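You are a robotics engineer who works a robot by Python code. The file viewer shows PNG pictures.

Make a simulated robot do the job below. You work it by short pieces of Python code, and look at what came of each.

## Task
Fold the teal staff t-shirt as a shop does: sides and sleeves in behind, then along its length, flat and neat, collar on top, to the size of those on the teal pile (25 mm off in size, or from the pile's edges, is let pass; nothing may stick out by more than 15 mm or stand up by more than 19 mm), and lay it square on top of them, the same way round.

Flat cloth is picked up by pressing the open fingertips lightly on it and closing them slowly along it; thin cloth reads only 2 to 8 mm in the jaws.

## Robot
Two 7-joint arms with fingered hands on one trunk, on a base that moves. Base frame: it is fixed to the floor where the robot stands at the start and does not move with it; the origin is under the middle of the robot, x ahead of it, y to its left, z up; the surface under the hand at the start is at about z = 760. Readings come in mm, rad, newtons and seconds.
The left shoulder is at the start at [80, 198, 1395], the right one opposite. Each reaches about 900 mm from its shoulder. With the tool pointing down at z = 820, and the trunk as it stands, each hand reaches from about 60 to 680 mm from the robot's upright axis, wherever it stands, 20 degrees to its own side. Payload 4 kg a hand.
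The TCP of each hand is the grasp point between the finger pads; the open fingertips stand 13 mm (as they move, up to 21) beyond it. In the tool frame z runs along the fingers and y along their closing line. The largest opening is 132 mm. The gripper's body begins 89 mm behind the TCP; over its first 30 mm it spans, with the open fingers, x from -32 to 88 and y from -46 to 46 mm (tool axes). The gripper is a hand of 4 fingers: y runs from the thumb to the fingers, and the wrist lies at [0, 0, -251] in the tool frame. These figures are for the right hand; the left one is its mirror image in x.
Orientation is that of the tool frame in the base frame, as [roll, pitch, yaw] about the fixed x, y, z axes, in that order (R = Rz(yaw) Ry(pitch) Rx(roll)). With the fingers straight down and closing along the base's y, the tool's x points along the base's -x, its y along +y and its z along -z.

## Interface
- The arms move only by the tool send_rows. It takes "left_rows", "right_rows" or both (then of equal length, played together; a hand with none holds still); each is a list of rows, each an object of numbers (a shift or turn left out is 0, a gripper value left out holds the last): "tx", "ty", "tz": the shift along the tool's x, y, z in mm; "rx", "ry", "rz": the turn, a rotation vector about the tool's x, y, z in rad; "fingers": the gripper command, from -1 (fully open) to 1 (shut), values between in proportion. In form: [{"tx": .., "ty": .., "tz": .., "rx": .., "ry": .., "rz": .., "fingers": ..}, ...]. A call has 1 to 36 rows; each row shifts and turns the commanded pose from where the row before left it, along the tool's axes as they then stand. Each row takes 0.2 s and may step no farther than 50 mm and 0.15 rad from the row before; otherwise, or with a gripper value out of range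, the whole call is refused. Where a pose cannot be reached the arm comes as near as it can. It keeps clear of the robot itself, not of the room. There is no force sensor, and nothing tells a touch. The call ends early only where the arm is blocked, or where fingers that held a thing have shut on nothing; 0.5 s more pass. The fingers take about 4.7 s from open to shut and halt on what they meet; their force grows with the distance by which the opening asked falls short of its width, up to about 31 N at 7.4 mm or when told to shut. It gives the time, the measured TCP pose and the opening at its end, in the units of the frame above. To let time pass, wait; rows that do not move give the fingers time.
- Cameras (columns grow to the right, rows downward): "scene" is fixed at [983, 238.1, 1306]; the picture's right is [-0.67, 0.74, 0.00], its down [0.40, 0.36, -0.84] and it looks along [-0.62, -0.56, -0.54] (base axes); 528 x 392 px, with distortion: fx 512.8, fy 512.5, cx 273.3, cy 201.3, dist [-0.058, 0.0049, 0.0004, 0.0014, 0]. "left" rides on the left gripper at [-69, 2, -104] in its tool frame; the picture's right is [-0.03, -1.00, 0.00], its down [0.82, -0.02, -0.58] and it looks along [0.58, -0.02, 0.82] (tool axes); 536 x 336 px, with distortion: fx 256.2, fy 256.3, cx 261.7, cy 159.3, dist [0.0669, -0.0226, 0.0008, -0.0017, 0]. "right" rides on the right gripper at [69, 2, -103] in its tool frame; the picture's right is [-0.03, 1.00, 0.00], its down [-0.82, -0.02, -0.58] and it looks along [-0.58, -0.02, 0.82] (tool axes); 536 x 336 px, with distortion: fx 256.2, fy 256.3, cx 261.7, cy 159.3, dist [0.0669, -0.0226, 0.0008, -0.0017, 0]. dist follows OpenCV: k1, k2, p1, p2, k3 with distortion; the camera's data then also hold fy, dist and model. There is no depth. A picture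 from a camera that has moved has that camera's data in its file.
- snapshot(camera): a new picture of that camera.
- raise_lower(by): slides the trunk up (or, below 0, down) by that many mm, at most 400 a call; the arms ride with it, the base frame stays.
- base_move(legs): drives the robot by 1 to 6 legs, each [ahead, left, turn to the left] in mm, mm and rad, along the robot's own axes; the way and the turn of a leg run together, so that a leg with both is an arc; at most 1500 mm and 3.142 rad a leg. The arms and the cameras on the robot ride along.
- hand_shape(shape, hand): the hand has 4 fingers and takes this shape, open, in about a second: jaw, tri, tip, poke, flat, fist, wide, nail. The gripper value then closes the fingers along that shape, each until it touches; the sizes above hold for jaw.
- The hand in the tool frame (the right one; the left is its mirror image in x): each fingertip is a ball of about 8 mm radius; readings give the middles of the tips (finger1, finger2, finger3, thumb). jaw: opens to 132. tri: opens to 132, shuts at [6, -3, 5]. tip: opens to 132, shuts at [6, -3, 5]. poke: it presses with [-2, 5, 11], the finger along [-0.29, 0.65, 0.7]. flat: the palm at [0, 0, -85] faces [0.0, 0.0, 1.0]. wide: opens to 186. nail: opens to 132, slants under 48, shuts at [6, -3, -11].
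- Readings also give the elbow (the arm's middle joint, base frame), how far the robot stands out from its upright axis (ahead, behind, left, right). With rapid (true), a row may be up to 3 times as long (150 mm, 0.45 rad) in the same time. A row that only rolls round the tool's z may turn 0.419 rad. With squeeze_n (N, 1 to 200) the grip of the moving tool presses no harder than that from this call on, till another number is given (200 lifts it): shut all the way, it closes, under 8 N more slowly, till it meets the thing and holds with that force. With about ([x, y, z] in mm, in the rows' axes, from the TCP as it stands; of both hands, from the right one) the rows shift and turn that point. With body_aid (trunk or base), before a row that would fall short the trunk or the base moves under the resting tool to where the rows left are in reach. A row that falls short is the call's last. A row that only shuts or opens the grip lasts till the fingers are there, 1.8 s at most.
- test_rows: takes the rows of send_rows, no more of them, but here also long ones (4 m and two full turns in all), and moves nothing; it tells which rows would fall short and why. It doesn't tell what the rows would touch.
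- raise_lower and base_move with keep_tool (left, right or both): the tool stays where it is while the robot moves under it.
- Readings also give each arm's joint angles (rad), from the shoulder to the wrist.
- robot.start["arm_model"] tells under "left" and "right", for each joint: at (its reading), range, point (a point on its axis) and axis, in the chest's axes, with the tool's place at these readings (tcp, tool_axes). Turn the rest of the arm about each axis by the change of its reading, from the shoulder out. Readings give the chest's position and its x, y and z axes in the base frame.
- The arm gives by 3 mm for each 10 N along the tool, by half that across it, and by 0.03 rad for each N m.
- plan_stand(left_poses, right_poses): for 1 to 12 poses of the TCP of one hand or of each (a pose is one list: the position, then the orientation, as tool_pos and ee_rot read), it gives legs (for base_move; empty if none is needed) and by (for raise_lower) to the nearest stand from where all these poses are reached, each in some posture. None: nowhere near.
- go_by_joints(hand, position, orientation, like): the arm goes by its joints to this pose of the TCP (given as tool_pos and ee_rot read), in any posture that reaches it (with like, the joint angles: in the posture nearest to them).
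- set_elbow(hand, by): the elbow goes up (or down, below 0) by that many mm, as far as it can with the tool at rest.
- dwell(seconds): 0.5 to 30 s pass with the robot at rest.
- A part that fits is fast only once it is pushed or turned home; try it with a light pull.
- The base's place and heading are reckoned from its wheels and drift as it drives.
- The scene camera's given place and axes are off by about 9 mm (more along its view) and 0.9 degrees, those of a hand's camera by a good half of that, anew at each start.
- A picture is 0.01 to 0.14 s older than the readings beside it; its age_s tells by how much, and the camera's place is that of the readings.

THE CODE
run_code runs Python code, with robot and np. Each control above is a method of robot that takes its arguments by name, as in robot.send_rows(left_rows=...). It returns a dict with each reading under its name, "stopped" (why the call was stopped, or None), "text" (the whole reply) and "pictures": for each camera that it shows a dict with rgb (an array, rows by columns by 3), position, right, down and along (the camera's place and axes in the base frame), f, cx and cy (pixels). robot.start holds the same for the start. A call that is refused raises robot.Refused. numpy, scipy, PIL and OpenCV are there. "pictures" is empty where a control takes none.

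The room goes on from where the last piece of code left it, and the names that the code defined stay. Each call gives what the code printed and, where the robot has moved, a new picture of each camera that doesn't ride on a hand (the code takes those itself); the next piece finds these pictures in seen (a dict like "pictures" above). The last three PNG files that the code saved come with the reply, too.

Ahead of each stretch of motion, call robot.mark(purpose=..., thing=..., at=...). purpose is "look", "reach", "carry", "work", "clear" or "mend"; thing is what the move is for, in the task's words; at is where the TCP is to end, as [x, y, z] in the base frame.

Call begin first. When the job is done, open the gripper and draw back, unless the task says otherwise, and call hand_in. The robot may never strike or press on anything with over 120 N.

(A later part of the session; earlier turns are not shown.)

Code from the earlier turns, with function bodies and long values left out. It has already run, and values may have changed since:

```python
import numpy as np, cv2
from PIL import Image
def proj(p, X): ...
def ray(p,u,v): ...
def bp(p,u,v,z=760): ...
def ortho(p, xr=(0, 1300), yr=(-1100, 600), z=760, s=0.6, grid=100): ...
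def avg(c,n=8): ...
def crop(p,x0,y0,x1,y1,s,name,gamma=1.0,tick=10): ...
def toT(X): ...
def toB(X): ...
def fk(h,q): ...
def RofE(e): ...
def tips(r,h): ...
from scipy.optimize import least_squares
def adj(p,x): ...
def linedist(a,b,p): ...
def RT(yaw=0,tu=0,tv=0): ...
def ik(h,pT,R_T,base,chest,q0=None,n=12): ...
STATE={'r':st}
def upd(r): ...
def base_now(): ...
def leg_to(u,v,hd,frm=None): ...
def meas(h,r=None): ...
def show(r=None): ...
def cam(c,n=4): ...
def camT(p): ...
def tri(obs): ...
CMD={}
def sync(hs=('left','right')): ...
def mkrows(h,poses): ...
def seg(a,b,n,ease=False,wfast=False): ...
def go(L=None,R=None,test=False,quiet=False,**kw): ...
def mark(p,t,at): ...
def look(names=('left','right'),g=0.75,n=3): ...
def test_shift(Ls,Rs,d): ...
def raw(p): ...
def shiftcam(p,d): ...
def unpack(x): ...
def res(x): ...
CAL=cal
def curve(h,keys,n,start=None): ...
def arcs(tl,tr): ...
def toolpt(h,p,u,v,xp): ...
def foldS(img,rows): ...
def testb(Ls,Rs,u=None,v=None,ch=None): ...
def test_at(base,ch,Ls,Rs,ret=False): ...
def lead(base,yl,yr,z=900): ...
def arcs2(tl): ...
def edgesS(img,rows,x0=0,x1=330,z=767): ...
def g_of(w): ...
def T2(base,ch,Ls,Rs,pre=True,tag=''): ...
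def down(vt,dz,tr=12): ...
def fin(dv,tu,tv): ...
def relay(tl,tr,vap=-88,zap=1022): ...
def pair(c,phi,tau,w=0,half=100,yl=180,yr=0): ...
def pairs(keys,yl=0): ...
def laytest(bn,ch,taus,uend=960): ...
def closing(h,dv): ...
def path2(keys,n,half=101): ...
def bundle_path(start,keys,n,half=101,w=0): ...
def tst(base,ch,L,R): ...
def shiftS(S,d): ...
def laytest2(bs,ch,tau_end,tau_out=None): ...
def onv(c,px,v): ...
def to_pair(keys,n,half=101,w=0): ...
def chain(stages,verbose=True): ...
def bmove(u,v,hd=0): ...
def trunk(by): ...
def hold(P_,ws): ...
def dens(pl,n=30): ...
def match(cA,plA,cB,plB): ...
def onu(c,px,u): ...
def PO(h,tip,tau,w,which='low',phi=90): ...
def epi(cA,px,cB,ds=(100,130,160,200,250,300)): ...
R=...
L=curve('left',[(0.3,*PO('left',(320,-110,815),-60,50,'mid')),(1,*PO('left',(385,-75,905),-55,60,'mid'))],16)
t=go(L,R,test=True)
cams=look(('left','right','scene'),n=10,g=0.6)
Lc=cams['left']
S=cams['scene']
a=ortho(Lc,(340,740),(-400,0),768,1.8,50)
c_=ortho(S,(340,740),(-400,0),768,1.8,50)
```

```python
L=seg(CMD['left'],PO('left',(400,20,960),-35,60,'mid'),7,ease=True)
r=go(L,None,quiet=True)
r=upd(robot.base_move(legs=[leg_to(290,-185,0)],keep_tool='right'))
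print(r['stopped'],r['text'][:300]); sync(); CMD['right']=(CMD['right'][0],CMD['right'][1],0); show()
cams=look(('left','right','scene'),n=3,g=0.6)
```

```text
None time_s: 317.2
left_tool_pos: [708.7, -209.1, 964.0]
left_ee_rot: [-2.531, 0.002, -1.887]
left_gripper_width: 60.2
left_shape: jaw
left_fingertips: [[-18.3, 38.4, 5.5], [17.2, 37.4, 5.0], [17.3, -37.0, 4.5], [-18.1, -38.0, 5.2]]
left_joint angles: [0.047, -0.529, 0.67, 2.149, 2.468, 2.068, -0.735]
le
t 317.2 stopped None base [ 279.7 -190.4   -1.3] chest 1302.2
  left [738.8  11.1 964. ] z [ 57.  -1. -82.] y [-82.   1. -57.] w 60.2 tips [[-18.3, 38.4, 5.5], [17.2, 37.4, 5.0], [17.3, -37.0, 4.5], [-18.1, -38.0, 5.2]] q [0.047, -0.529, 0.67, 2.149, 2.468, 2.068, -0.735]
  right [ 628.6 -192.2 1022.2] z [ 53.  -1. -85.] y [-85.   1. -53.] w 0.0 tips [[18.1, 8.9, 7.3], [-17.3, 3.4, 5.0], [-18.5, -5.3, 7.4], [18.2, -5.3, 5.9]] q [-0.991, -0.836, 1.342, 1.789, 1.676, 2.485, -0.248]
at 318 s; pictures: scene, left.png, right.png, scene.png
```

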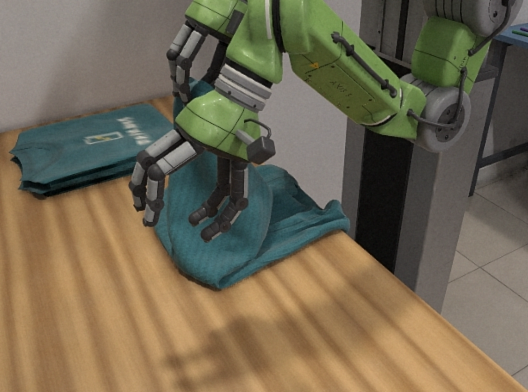

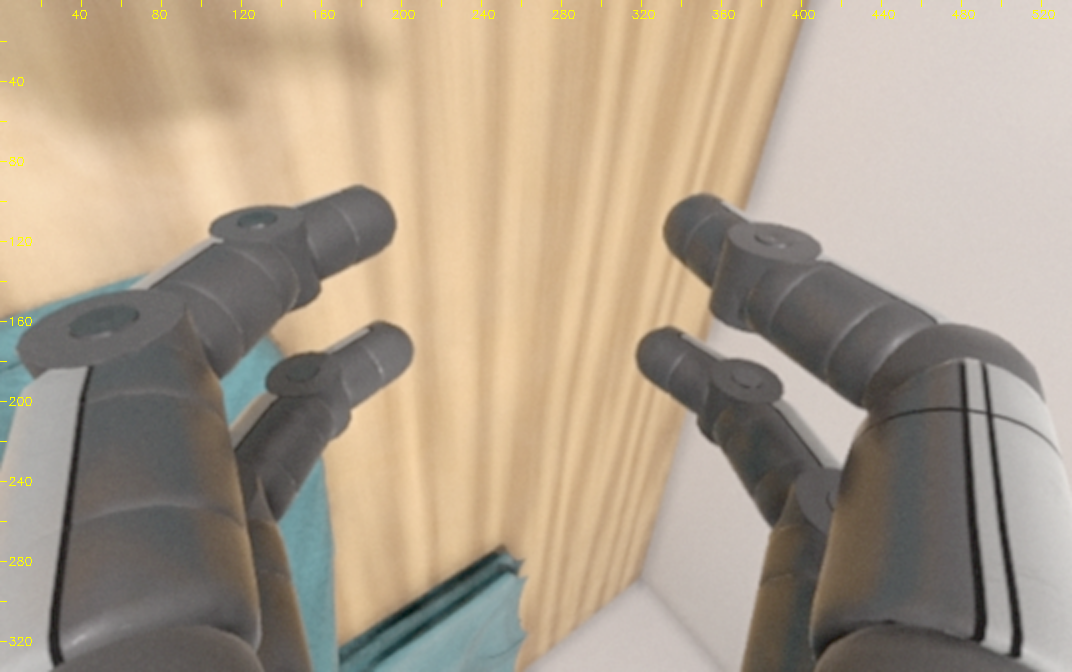

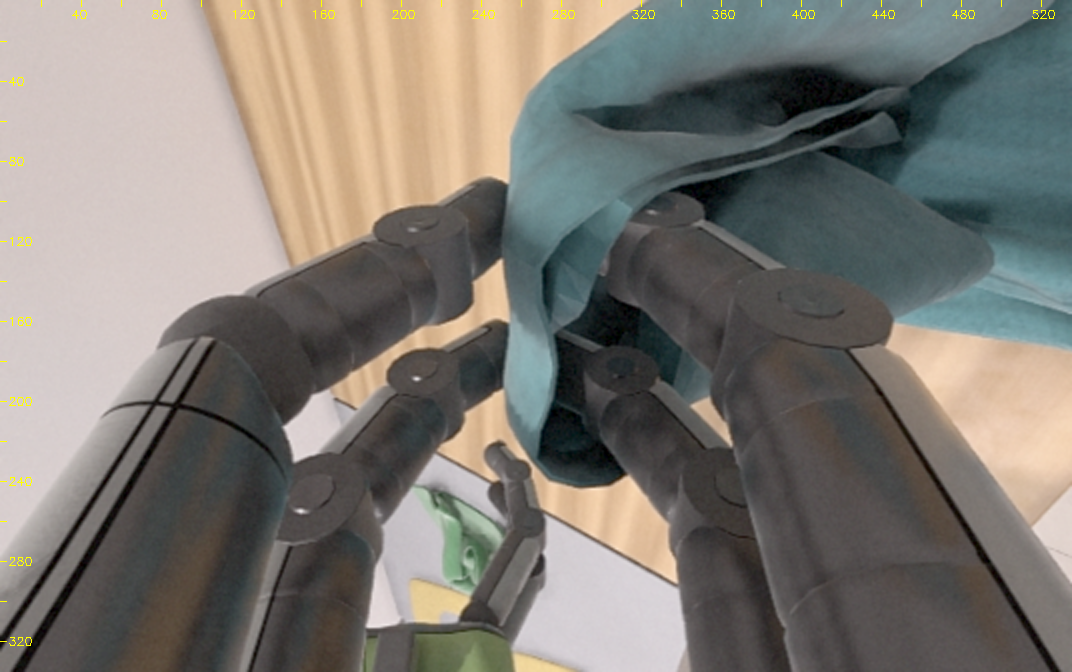

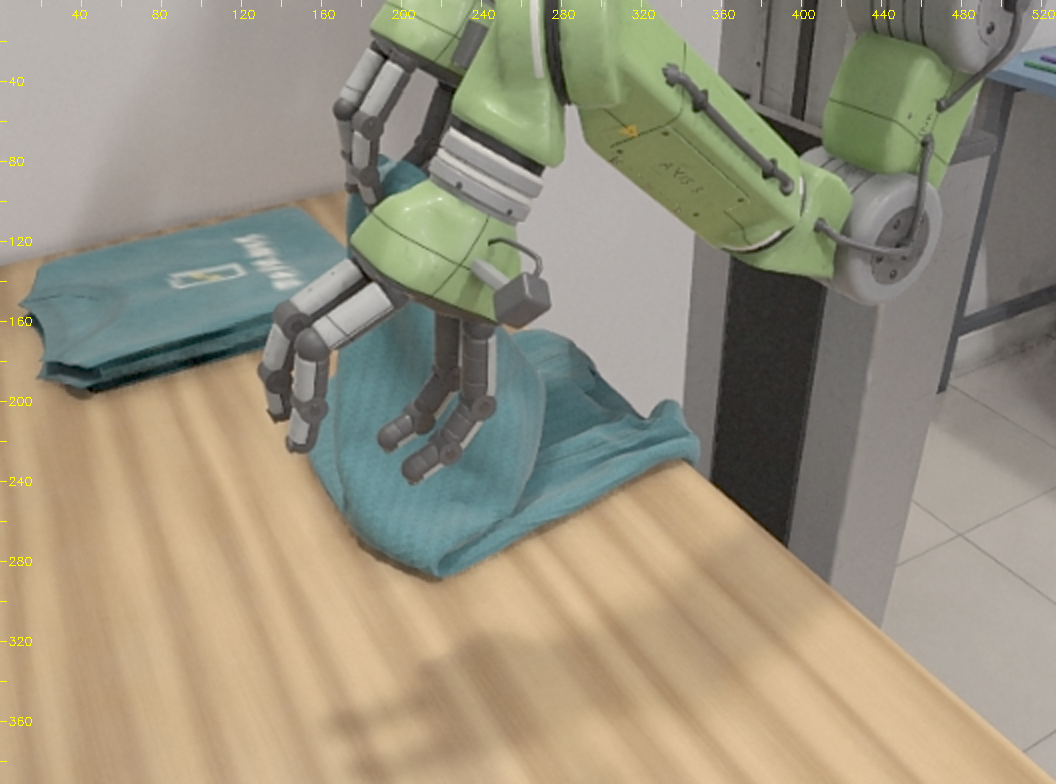

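```python
for te in (0,-10,-20):
    R=curve('right',[(0.22,*PO('right',(720,-186,1025),-24,0,'mid')),(0.48,*PO('right',(820,-184,988),-15,0,'mid')),(0.72,*PO('right',(898,-183,915),te-4,0,'mid')),(1,*PO('right',(950,-182,810),te,0,'mid'))],24)
    L=seg(CMD['left'],PO('left',(800,10,950),-5,60,'mid'),24,ease=True)
    t=robot.test_rows(left_rows=mkrows('left',L),right_rows=mkrows('right',R))['text']; print(te,[l[:150] for l in t.split('\n') if 'fingertips' not in l])
    if 'every row' in t: break
```

```text
0 ['right hand would fall short: row 23, 24 (row 23: the arm is stretched; short by 10.0 mm and 0.0 rad; the last pose is in reach with the trunk moved by']
-10 ['every row is in reach']
at 318 s; pictures: scene
```

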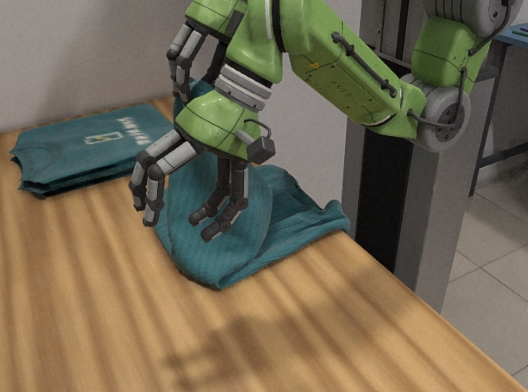

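```python
mark('mend','hem of the teal t-shirt: lay it out flat',(950,-182,810))
Lrest,Rrest=L[18:],R[18:]
r=go(L[:18],R[:18])
cams=look(('left','right','scene'),n=5,g=0.6)
```

```text
t 322.3 stopped None base [ 279.5 -190.5   -1.3] chest 1305.3
  left [787.2  11.3 957.1] z [ 19.   0. -98.] y [-98.   0. -19.] w 60.2 tips [[-18.3, 38.4, 5.5], [17.2, 37.4, 5.0], [17.3, -37.0, 4.5], [-18.1, -38.0, 5.2]] q [0.03, -0.278, 1.101, 1.37, 2.03, 2.66, -1.131]
  right [ 904.4 -182.6  910.6] z [ 24.  -0. -97.] y [-97.   0. -24.] w 0.0 tips [[18.1, 8.9, 7.3], [-17.3, 3.4, 5.0], [-17.7, -6.5, 7.4], [18.2, -5.3, 5.9]] q [-0.422, 0.367, 0.688, 0.827, 2.36, 2.04, -0.295]
   err left [-0.1  1.1  0.3] [ 0.1 -0.  -0. ]
   err right [0.6 0.3 0.9] [-0.2 -0.1 -0.2]
at 323 s; pictures: scene, left.png, right.png, scene.png
```

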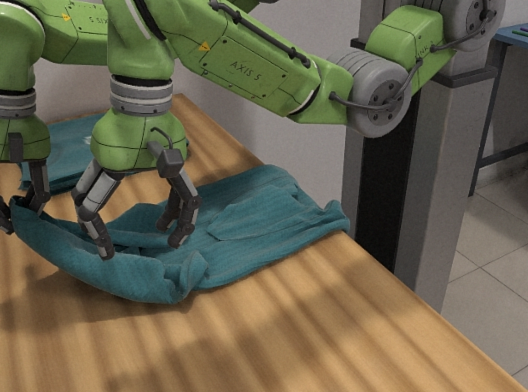

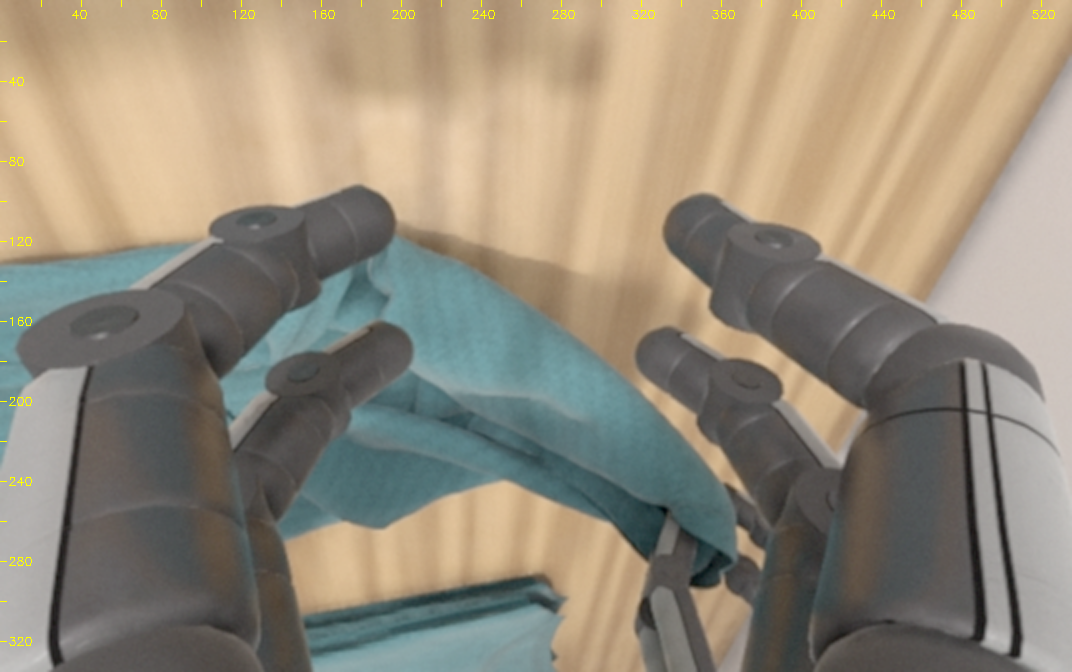

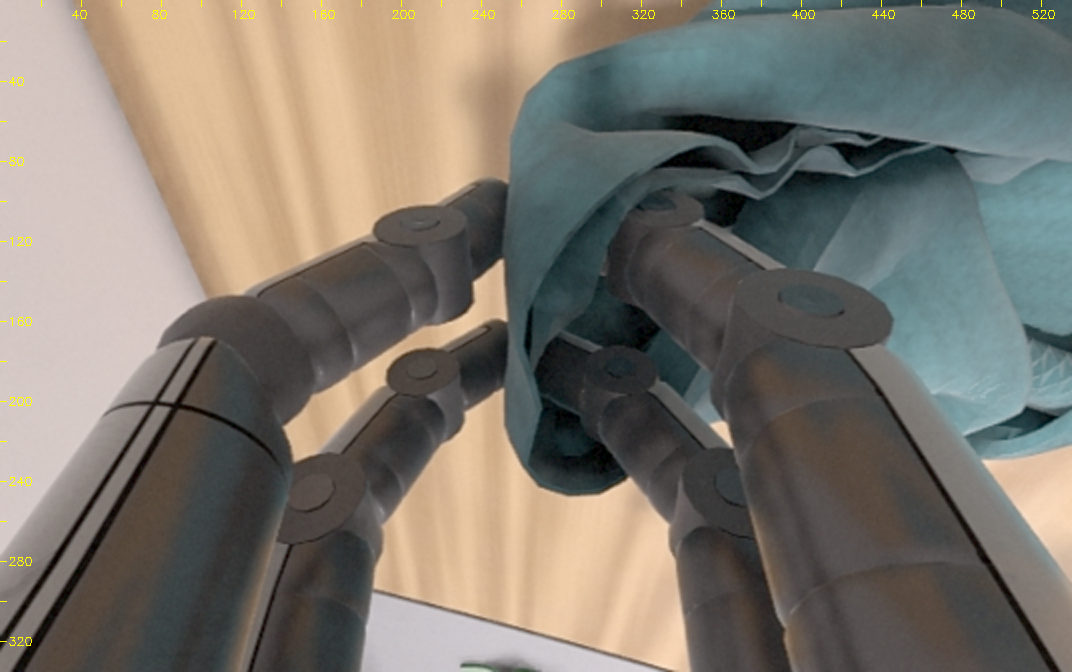

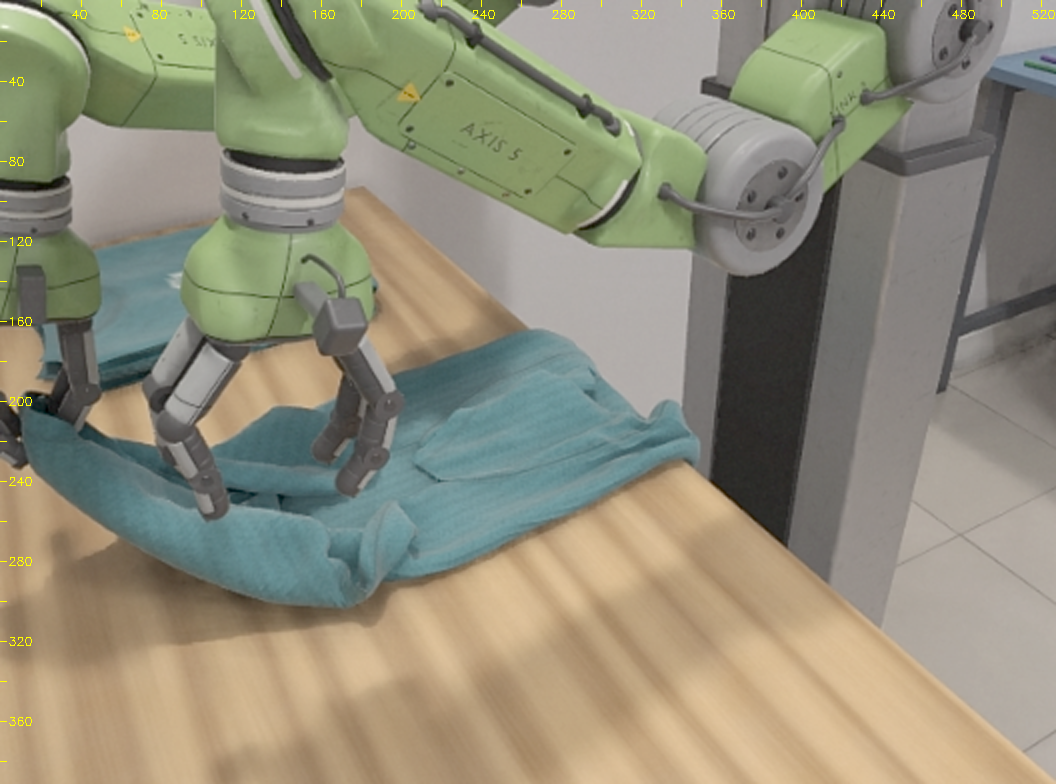

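```python
R=Rrest+seg(Rrest[-1],PO('right',(956,-182,788),-10,0,'mid'),3)
L=seg(CMD['left'],PO('left',(780,-50,940),0,120,'mid'),len(R),ease=True,wfast=True)
t=go(L,R,test=True)
if 'every row' in t['text']:
    r=go(L,R)
    cams=look(('left','right','scene'),n=6,g=0.6)
```

```text
every row is in reach
left fingertips at the last pose, as now bent (base frame): [[699.0, -251.0, 940.0], [688.0, -285.0, 940.0], [760.0, -307.0, 941.0], [771.0, -273.0, 941.0]]
right fingertips at the last pose, as now bent (base frame): [[846.0, -473.0, 785.0], [860.0, -440.0, 788.0], [871.0, -443.0, 788.0], [859.0, -477.0, 788.0]]
t 325.0 stopped None base [ 279.5 -190.5   -1.3] chest 1303.1
  left [779.5 -49.4 945.3] z [   0.    0. -100.] y [-100.    0.   -0.] w 119.0 tips [[-18.5, 68.1, 4.7], [17.7, 68.5, 4.9], [17.7, -68.0, 5.1], [-17.9, -68.3, 4.7]] q [-0.12, -0.288, 1.45, 0.824, 2.054, 2.621, -0.949]
  right [ 956.5 -181.1  793.5] z [ 18.   0. -98.] y [-98.   1. -18.] w 0.0 tips [[18.1, 8.9, 7.3], [-17.3, 3.4, 5.0], [-17.7, -6.5, 7.4], [18.2, -5.3, 5.9]] q [-0.377, 0.972, 0.03, 0.339, 2.683, 1.384, -0.005]
   err left [-0.5  0.6  0.3] [ 0.2 -0.  -0.1]
   err right [1.4 0.9 0.6] [ 0.1 -0.2 -0.3]
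at 326 s; pictures: scene, left.png, right.png, scene.png
```

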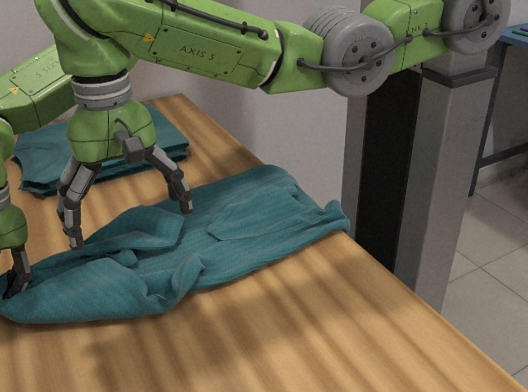

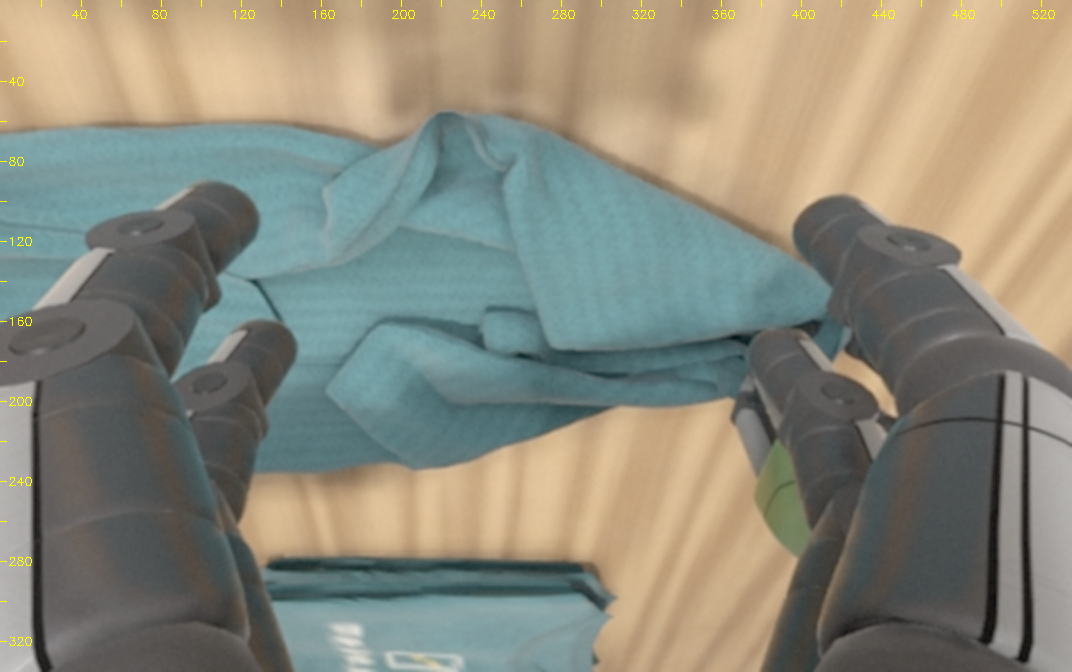

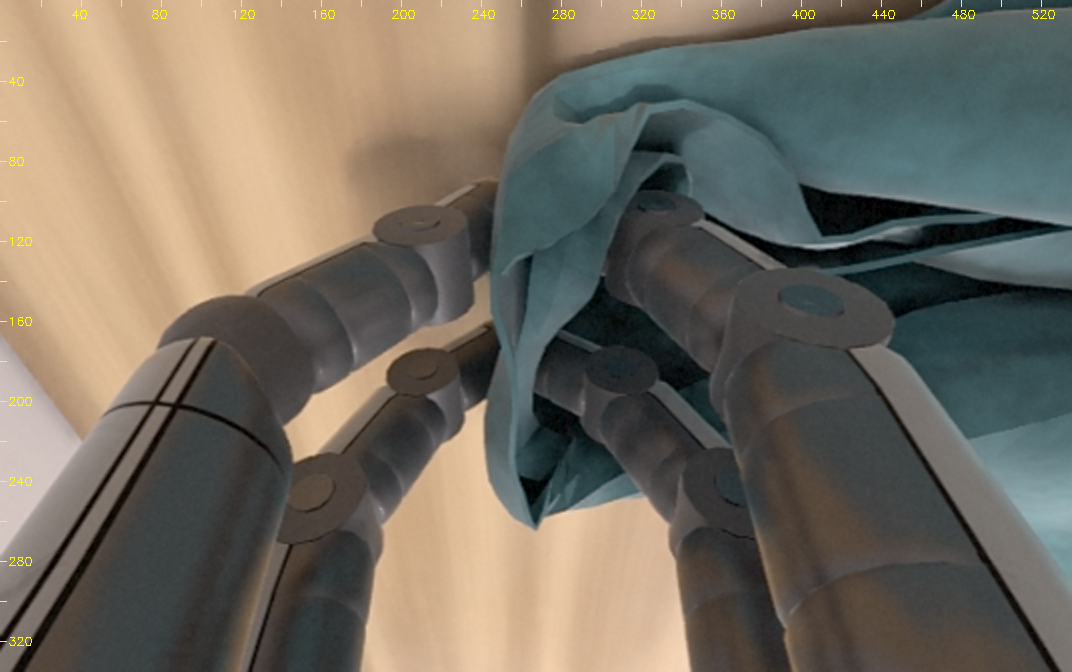

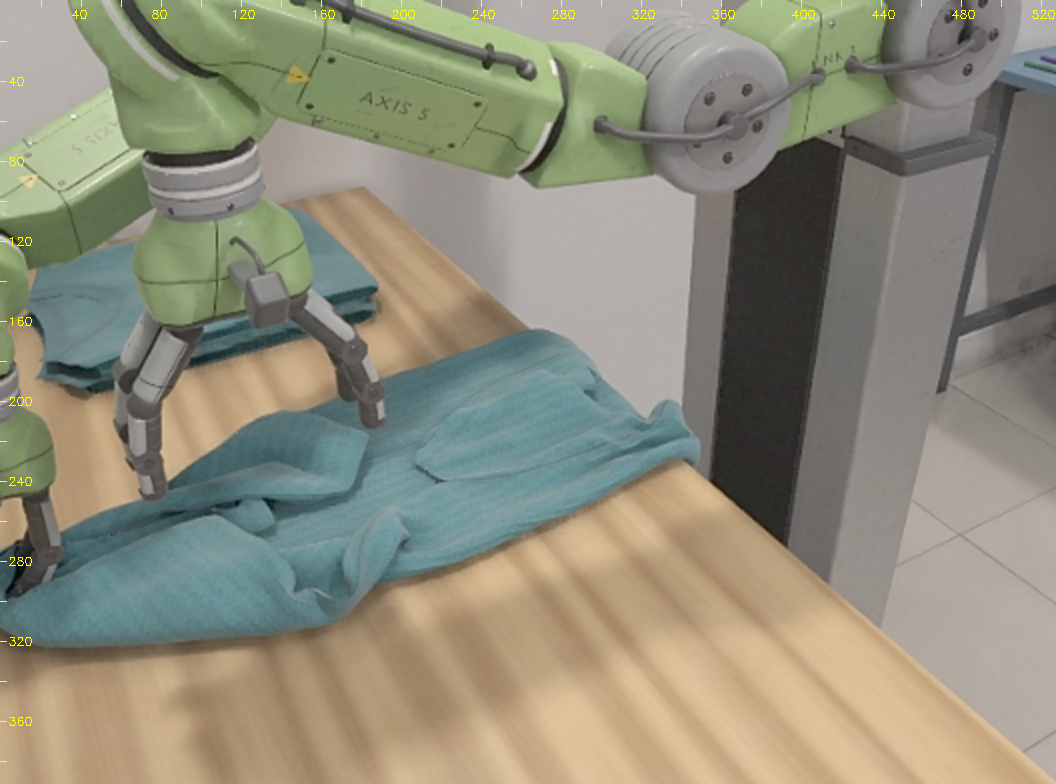

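```python
cams=look(('left','right','scene'),n=12,g=0.6);Lc=cams['left'];Rc=cams['right'];S=cams['scene']
def enh(c,x0,y0,x1,y1,s,name,lo=None,hi=None):
    d=dict(c); im=c['rgb'].astype(float); reg=im[y0:y1,x0:x1]
    lo=np.percentile(reg,1) if lo is None else lo; hi=np.percentile(reg[...,1],97) if hi is None else hi
    im=np.clip((im-lo)/(hi-lo),0,1)*255; bl=cv2.GaussianBlur(im,(0,0),3); im=np.clip(im+0.8*(im-bl),0,255)
    d['rgb']=im.astype(np.uint8); crop(d,x0,y0,x1,y1,s,name,0.9,10)
enh(Lc,110,40,430,250,4,'l1.png'); enh(S,0,190,260,340,5,'s1.png'); enh(S,190,150,370,300,6,'s2.png')
```

```text
at 326 s; pictures: l1.png, s1.png, s2.png
```

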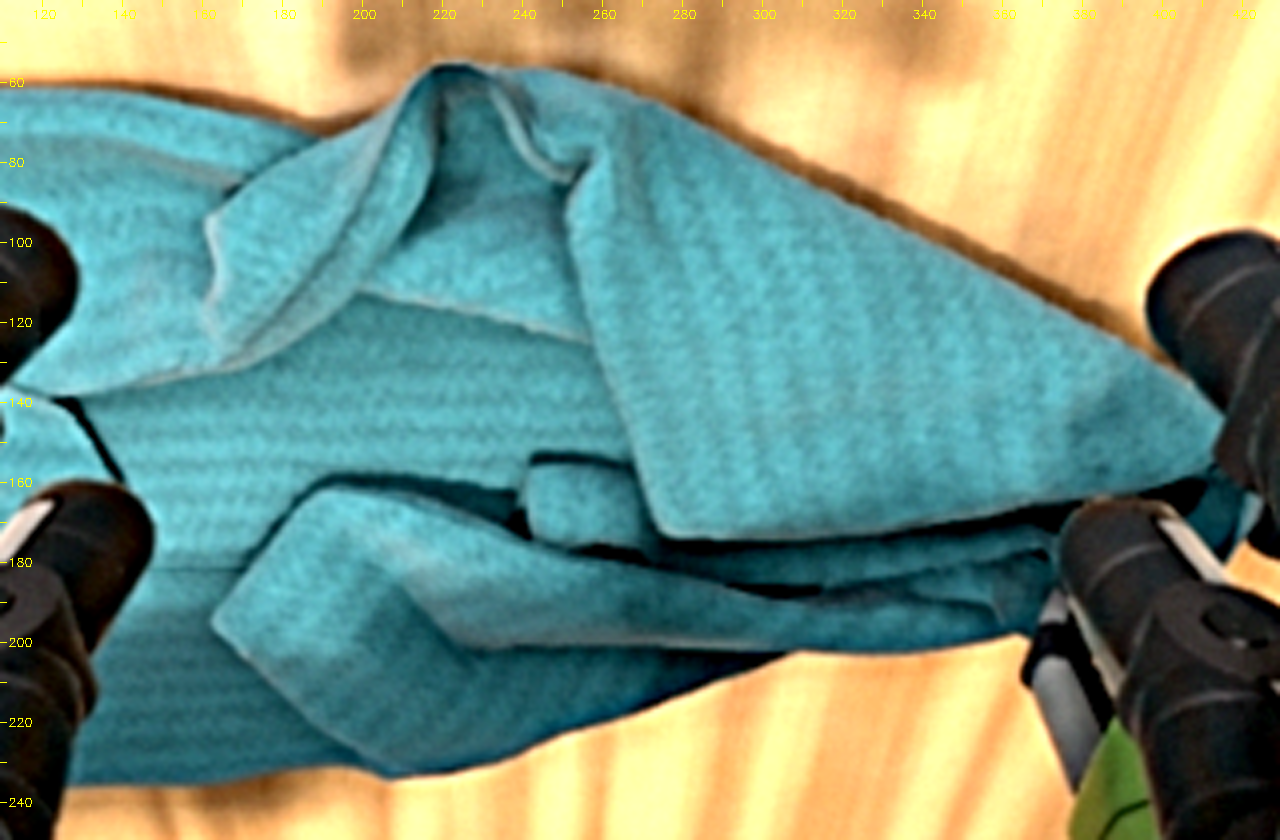

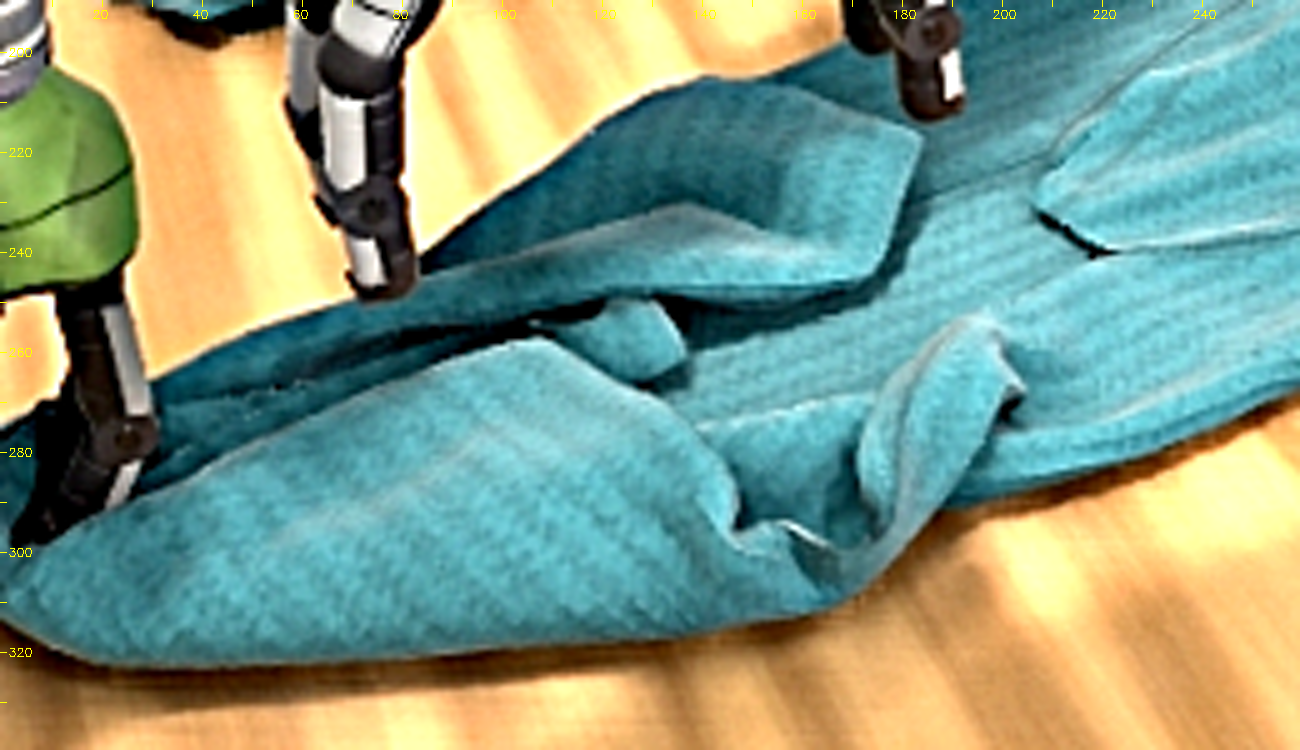

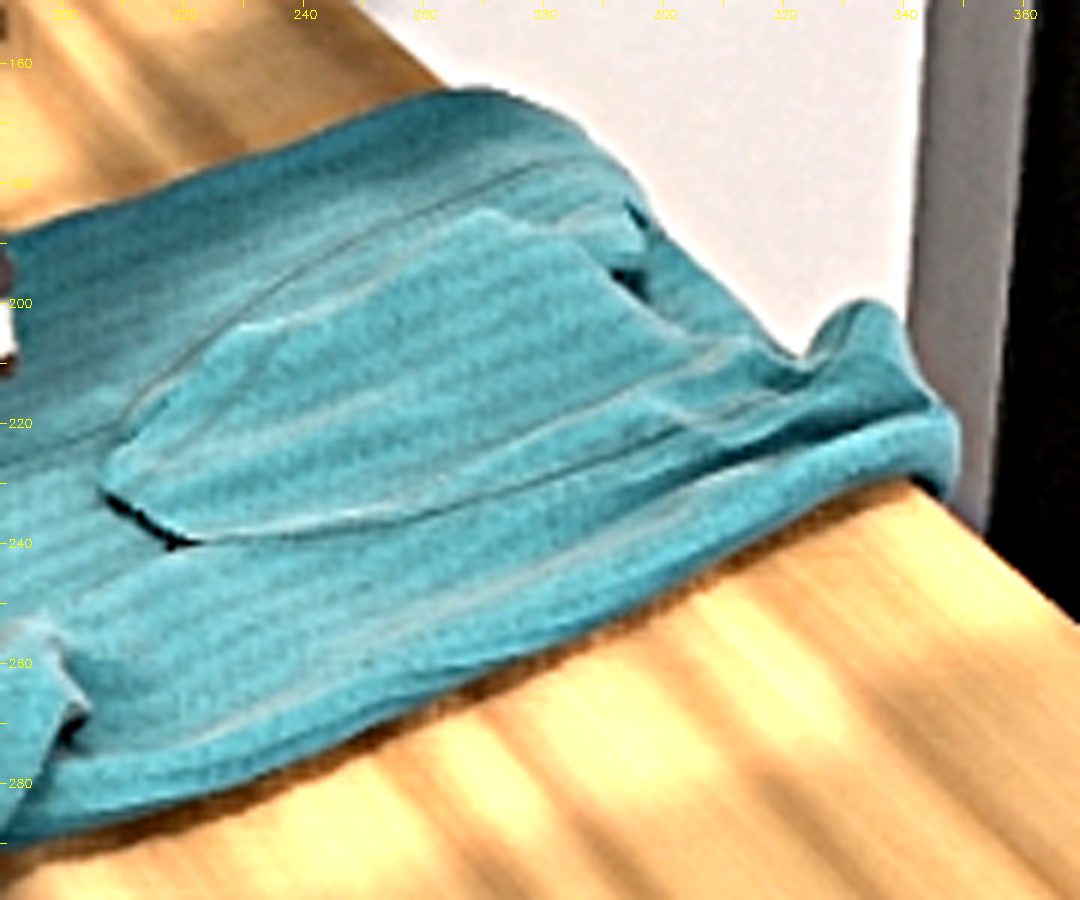

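```python
F={'Ltri corner':((275,173),(106,257)),'tab a':((243,156),(136,261)),'tab b':((244,174),(128,249)),'tab c':((267,157),(127,266)),'R peak':((163,195),(183,217)),'R b':((190,162),(173,244)),'R ridge':((228,199),(136,231)),'R out':((208,234),(140,205)),
'L peak':((162,94),(203,266)),'L b':((162,120),(196,253)),'L out':((222,56),(165,310)),'L notch':((253,85),(147,298)),'sleeve armpit':((124,139),(220,240)),'inner edge1':((200,112),(172,269)),'inner edge2':((257,125),(139,275)),'L edge':((262,128),(131,271))}
for k,(a,b_) in F.items():
    X,e=tri([(Lc,a),(S,b_)]); print(k,X.round(),e)
a=ortho(Lc,(560,1020),(-380,0),775,2,50); c_=ortho(S,(560,1020),(-380,0),775,2,50)
Image.fromarray((255*(np.hstack([a,c_])/255.)**0.7).astype(np.uint8)).save('o.png')
```

```text
Ltri corner [ 795. -195.  772.] [4.5, 4.5]
tab a [ 751. -183.  753.] [3.7, 3.7]
tab b [ 754. -207.  763.] [2.1, 2.1]
tab c [ 776. -170.  765.] [12.1, 12.1]
R peak [ 635. -251.  761.] [0.8, 0.8]
R b [ 677. -199.  748.] [1.1, 1.1]
R ridge [ 725. -266.  752.] [3.8, 3.8]
R out [ 681. -383.  726.] [0.6, 0.6]
L peak [666. -90. 773.] [2.5, 2.5]
L b [ 664. -118.  780.] [0.9, 0.9]
L out [738. -54. 748.] [4.4, 4.4]
L notch [764. -80. 761.] [4.0, 4.0]
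sleeve armpit [ 604. -156.  759.] [0.8, 0.8]
inner edge1 [ 707. -111.  771.] [0.3, 0.3]
inner edge2 [ 766. -120.  776.] [8.0, 8.0]
L edge [ 774. -118.  790.] [5.4, 5.4]
at 326 s; pictures: o.png
```

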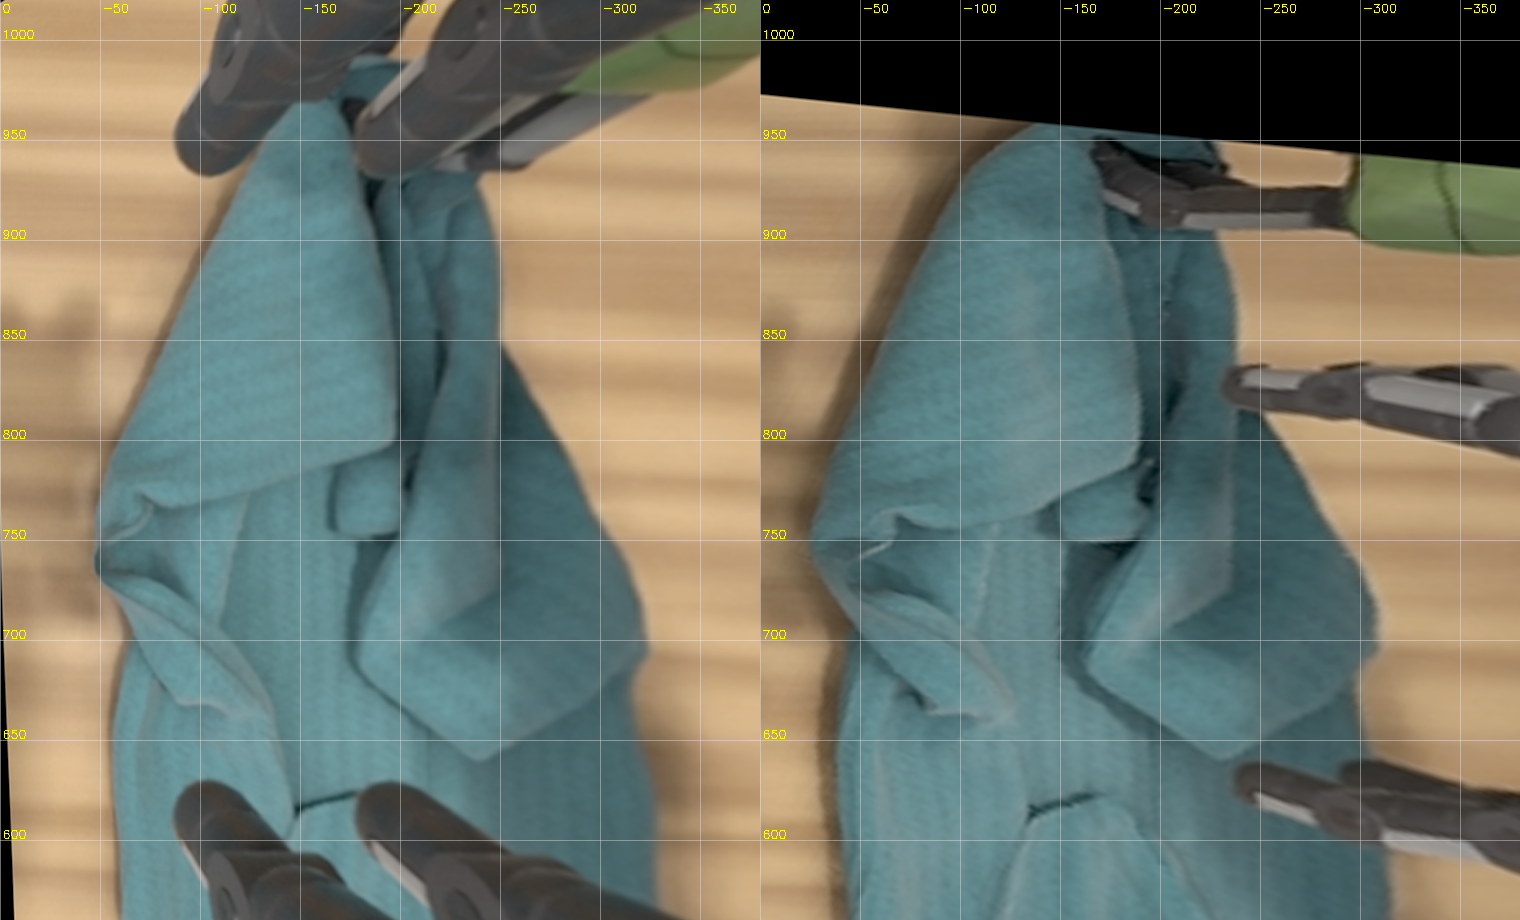

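```python
mark('mend','left hem corner of the teal t-shirt',(785,-140,795))
L=seg(CMD['left'],PO('left',(715,-135,850),-38,56,'mid'),10,ease=True)
t=go(L,None,test=True)
if 'every row' in t['text']:
    Lold=Lc
    r=go(L,None)
    cams=look(('left','scene'),n=8,g=0.6);Lc=cams['left'];S=cams['scene']; enh(Lc,170,0,420,260,4,'l1.png')
```

```text
every row is in reach
left fingertips at the last pose, as now bent (base frame): [[597.0, -308.0, 808.0], [586.0, -342.0, 808.0], [688.0, -374.0, 892.0], [699.0, -340.0, 892.0]]
t 328.2 stopped None base [ 279.5 -190.5   -1.3] chest 1302.8
  left [ 712.1 -134.   854.3] z [ 62.   0. -79.] y [-79.  -0. -62.] w 52.7 tips [[-17.9, 33.7, 5.2], [18.2, 34.5, 5.6], [18.3, -33.8, 5.3], [-17.9, -34.3, 4.9]] q [-0.623, -0.721, 0.757, 1.789, 2.297, 1.529, 0.201]
  right [ 956.2 -181.4  793.3] z [ 18.   0. -98.] y [-98.   1. -18.] w 0.0 tips [[18.1, 8.9, 7.3], [-17.3, 3.4, 5.0], [-17.7, -6.5, 7.4], [18.2, -5.3, 5.9]] q [-0.377, 0.983, 0.012, 0.339, 2.684, 1.377, -0.005]
   err left [0.1 1.  0.4] [ 0.  -0.2  0.1]
   err right [1.1 0.6 0.4] [ 0.1 -0.2 -0.3]
at 329 s; pictures: scene, left.png, scene.png, l1.png
```

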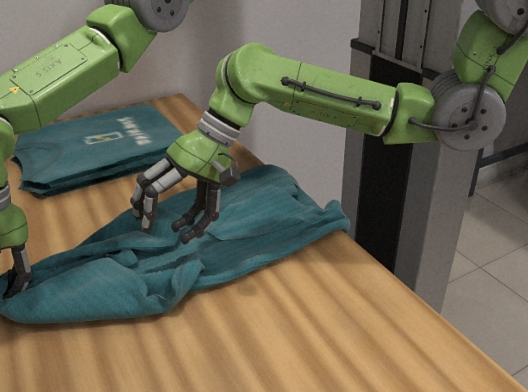

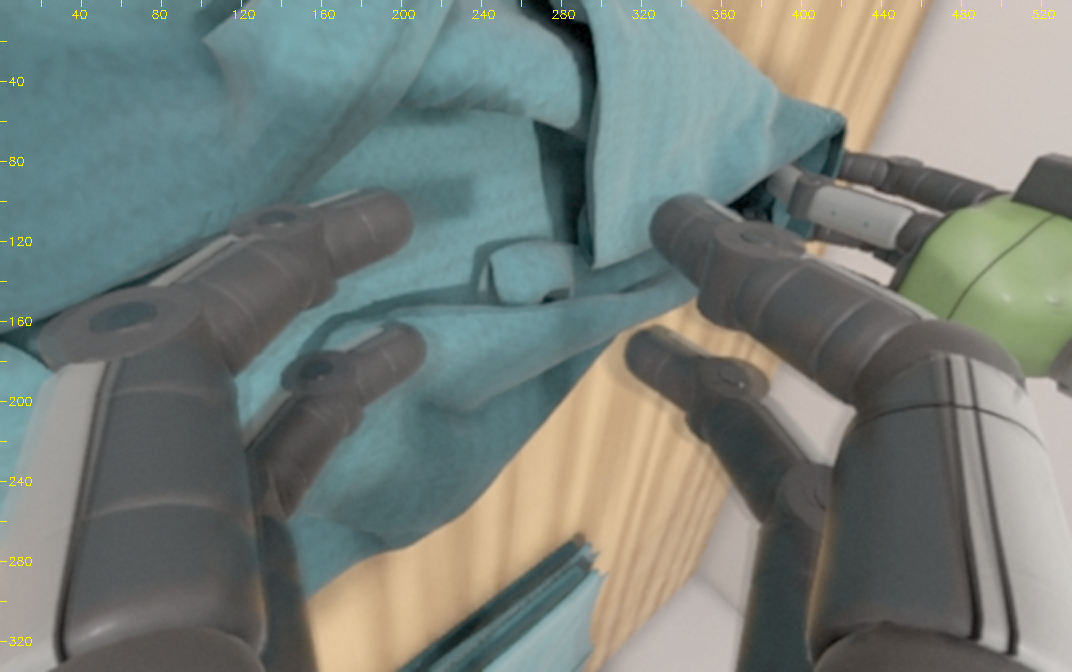

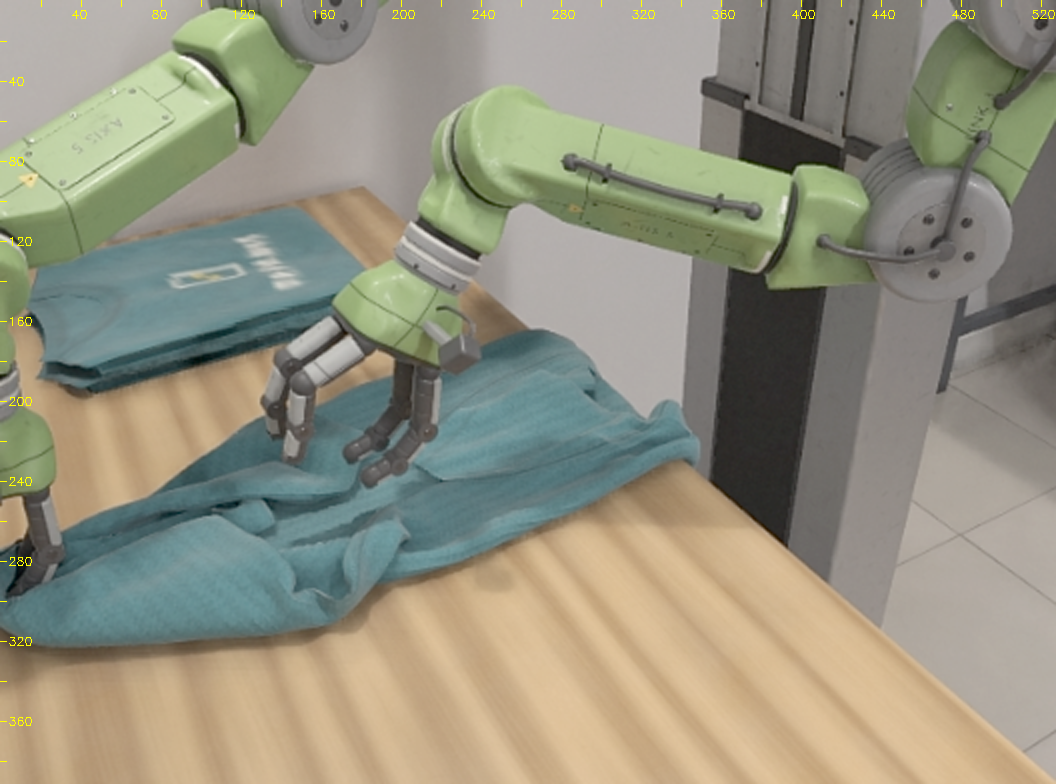

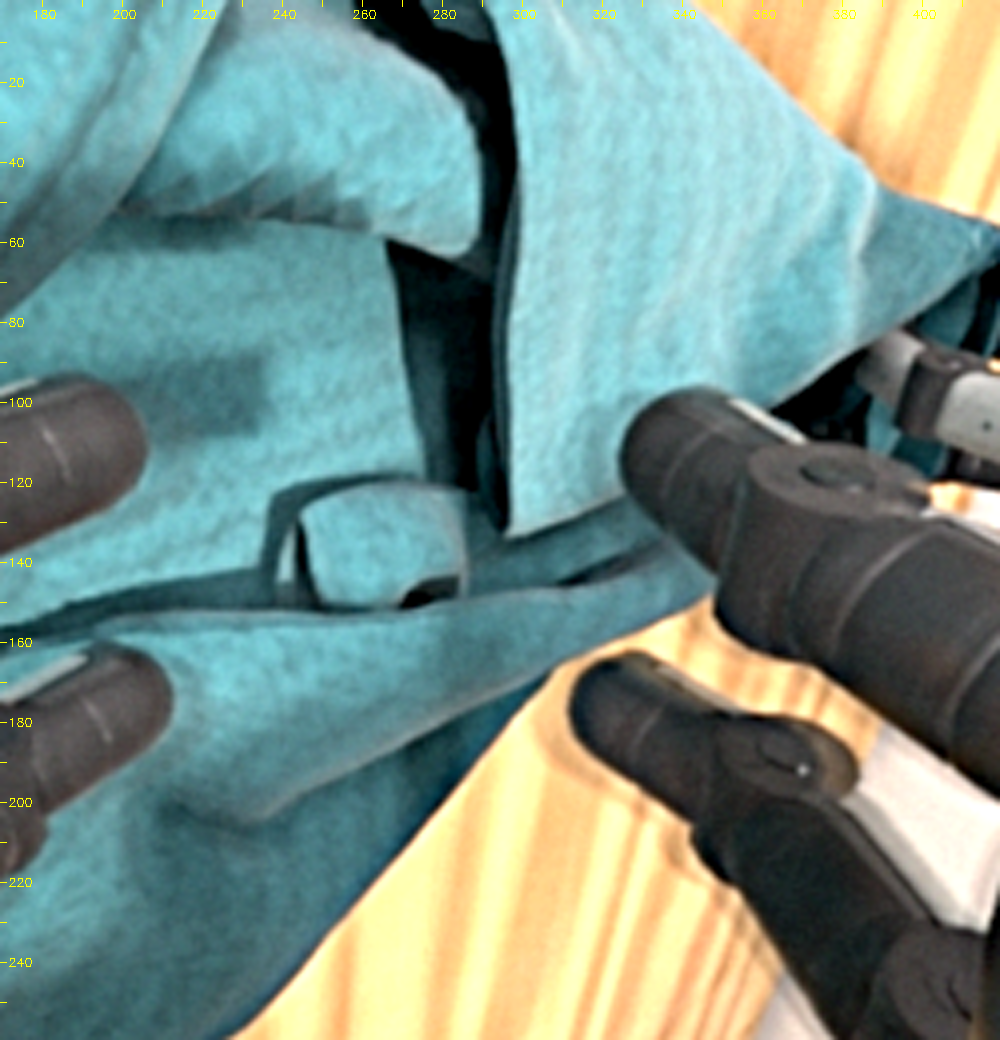

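```python
print('corner',tri([(Lold,(275,173)),(Lc,(297,133))]))
for x in match(Lold,[(270,160),(265,142),(260,125),(254,108),(252,92)],Lc,[(297,133),(296,100),(297,70),(299,40),(297,20),(293,0)]): print(x)
for nm,a,b_ in (('tab a',(243,156),(245,127)),('tab b',(244,174),(249,148)),('Lpeak',(162,94),(101,20)),('inner1',(200,112),(200,50)),('Rridge',(228,199),(233,205)),('armpit',(124,139),(15,168))):
    X,e=tri([(Lold,a),(Lc,b_)]); print(nm,X.round(),e)
print('tongue tip',[tuple(int(x) for x in bp(Lc,288,60,z)) for z in (768,775,782)])
# scene offset check with the left fingertips
r=STATE['r']; p,Rm=meas('left')
print([tuple(np.ravel(proj(S,p+Rm@np.array(t))).round(1)) for t in r['left_fingertips']])
crop(S,120,190,220,260,9,'s1.png',0.7,10)
```

```text
corner (array([ 796.8, -178.9,  795.9]), [0.4, 0.4])
((790, -157, 799), 0.1)
((783, -131, 802), 0.0)
((777, -108, 806), 0.1)
((771, -88, 809), 0.1)
((769, -76, 804), 2.6)
tab a [ 756. -169.  774.] [0.2, 0.2]
tab b [ 757. -191.  779.] [3.0, 3.0]
Lpeak [672. -86. 782.] [0.0, 0.0]
inner1 [ 713. -100.  794.] [0.2, 0.2]
Rridge [ 734. -238.  784.] [1.1, 1.1]
armpit [ 619. -142.  785.] [1.4, 1.4]
tongue tip [(805, -123, 768), (798, -121, 775), (791, -118, 782)]
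[(np.float64(178.0), np.float64(233.7)), (np.float64(170.0), np.float64(222.2)), (np.float64(132.9), np.float64(209.6)), (np.float64(140.1), np.float64(221.3))]
at 329 s; pictures: s1.png
```

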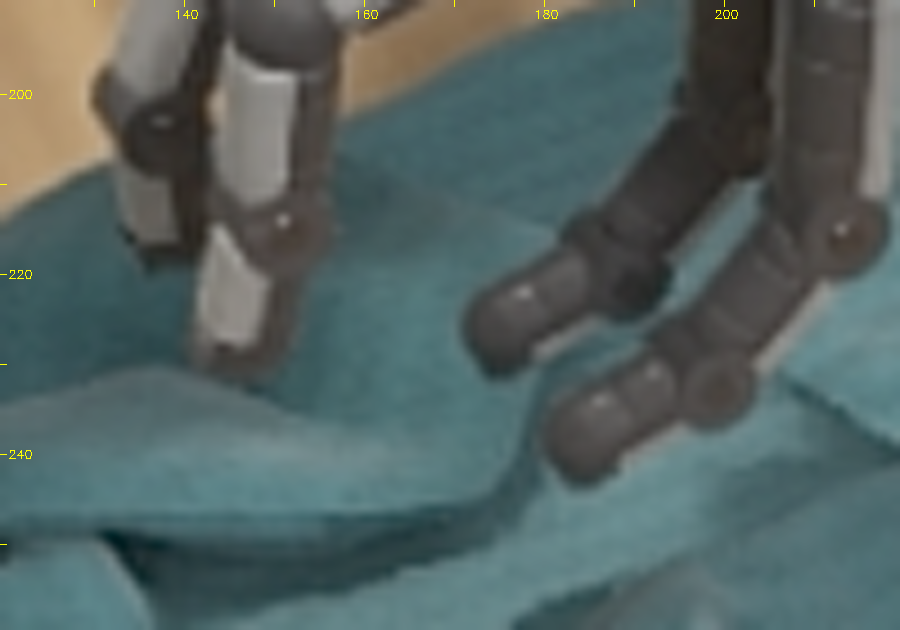

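```python
def fit_scene_offset(pts,pxs):
    S0=camT(adj(avg('scene',1),CAL['scene']))
    f=lambda d:np.concatenate([np.ravel(proj(S0,np.array(p)+[d[0],d[1],0]))-np.array(q) for p,q in zip(pts,pxs)])
    s=least_squares(f,[0,0]); print('true = odom +',s.x.round(1),s.fun.round(1)); return s.x
tp=[p+Rm@np.array(t) for t in r['left_fingertips']]
OFF=fit_scene_offset([tp[0],tp[1],tp[3]],[(184.5,238.5),(175.5,226.5),(145.5,226.5)])
def look2(names=('left','right','scene'),n=4,g=0.65):
    c=look(names,g,n)
    if 'scene' in c: c['scene']=dict(c['scene']); c['scene']['position']=c['scene']['position']-np.array([OFF[0],OFF[1],0])
    return c
ks=[(0.35,*PO('left',(755,-143,792),-48,38)),(0.65,*PO('left',(790,-143,784),-50,38)),(1,*PO('left',(812,-143,786),-50,38))]
L=curve('left',ks,10)
t=go(L,None,test=True)
if 'every row' in t['text']:
    r=go(L,None)
    cams=look2(('left','scene'))
```

```text
true = odom + [-3.4 16. ] [-0.6  0.   0.2  0.2  0.4 -0.2]
every row is in reach
left fingertips at the last pose, as now bent (base frame): [[734.0, -359.0, 780.0], [723.0, -393.0, 780.0], [765.0, -406.0, 834.0], [777.0, -372.0, 835.0]]
t 331.0 stopped None base [ 279.5 -190.5   -1.3] chest 1302.8
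  left [ 825.5 -141.8  809.7] z [ 76.   0. -65.] y [-65.  -0. -76.] w 37.7 tips [[-18.5, 26.0, 4.5], [18.4, 27.7, 4.8], [17.5, -25.6, 4.8], [-17.9, -26.7, 4.0]] q [-0.494, -0.393, 0.552, 1.482, 2.356, 1.056, 0.391]
  right [ 956.6 -181.6  793.1] z [ 18.   0. -98.] y [-98.   1. -18.] w 0.0 tips [[18.1, 8.9, 7.3], [-17.3, 3.4, 5.0], [-17.7, -6.5, 7.4], [18.2, -5.3, 5.9]] q [-0.377, 0.981, 0.014, 0.339, 2.684, 1.377, -0.005]
   err left [-0.   1.2 -0.2] [0.1 0.2 0.2]
   err right [1.4 0.4 0.2] [ 0.1 -0.2 -0.3]
at 332 s; pictures: scene, left.png, scene.png
```

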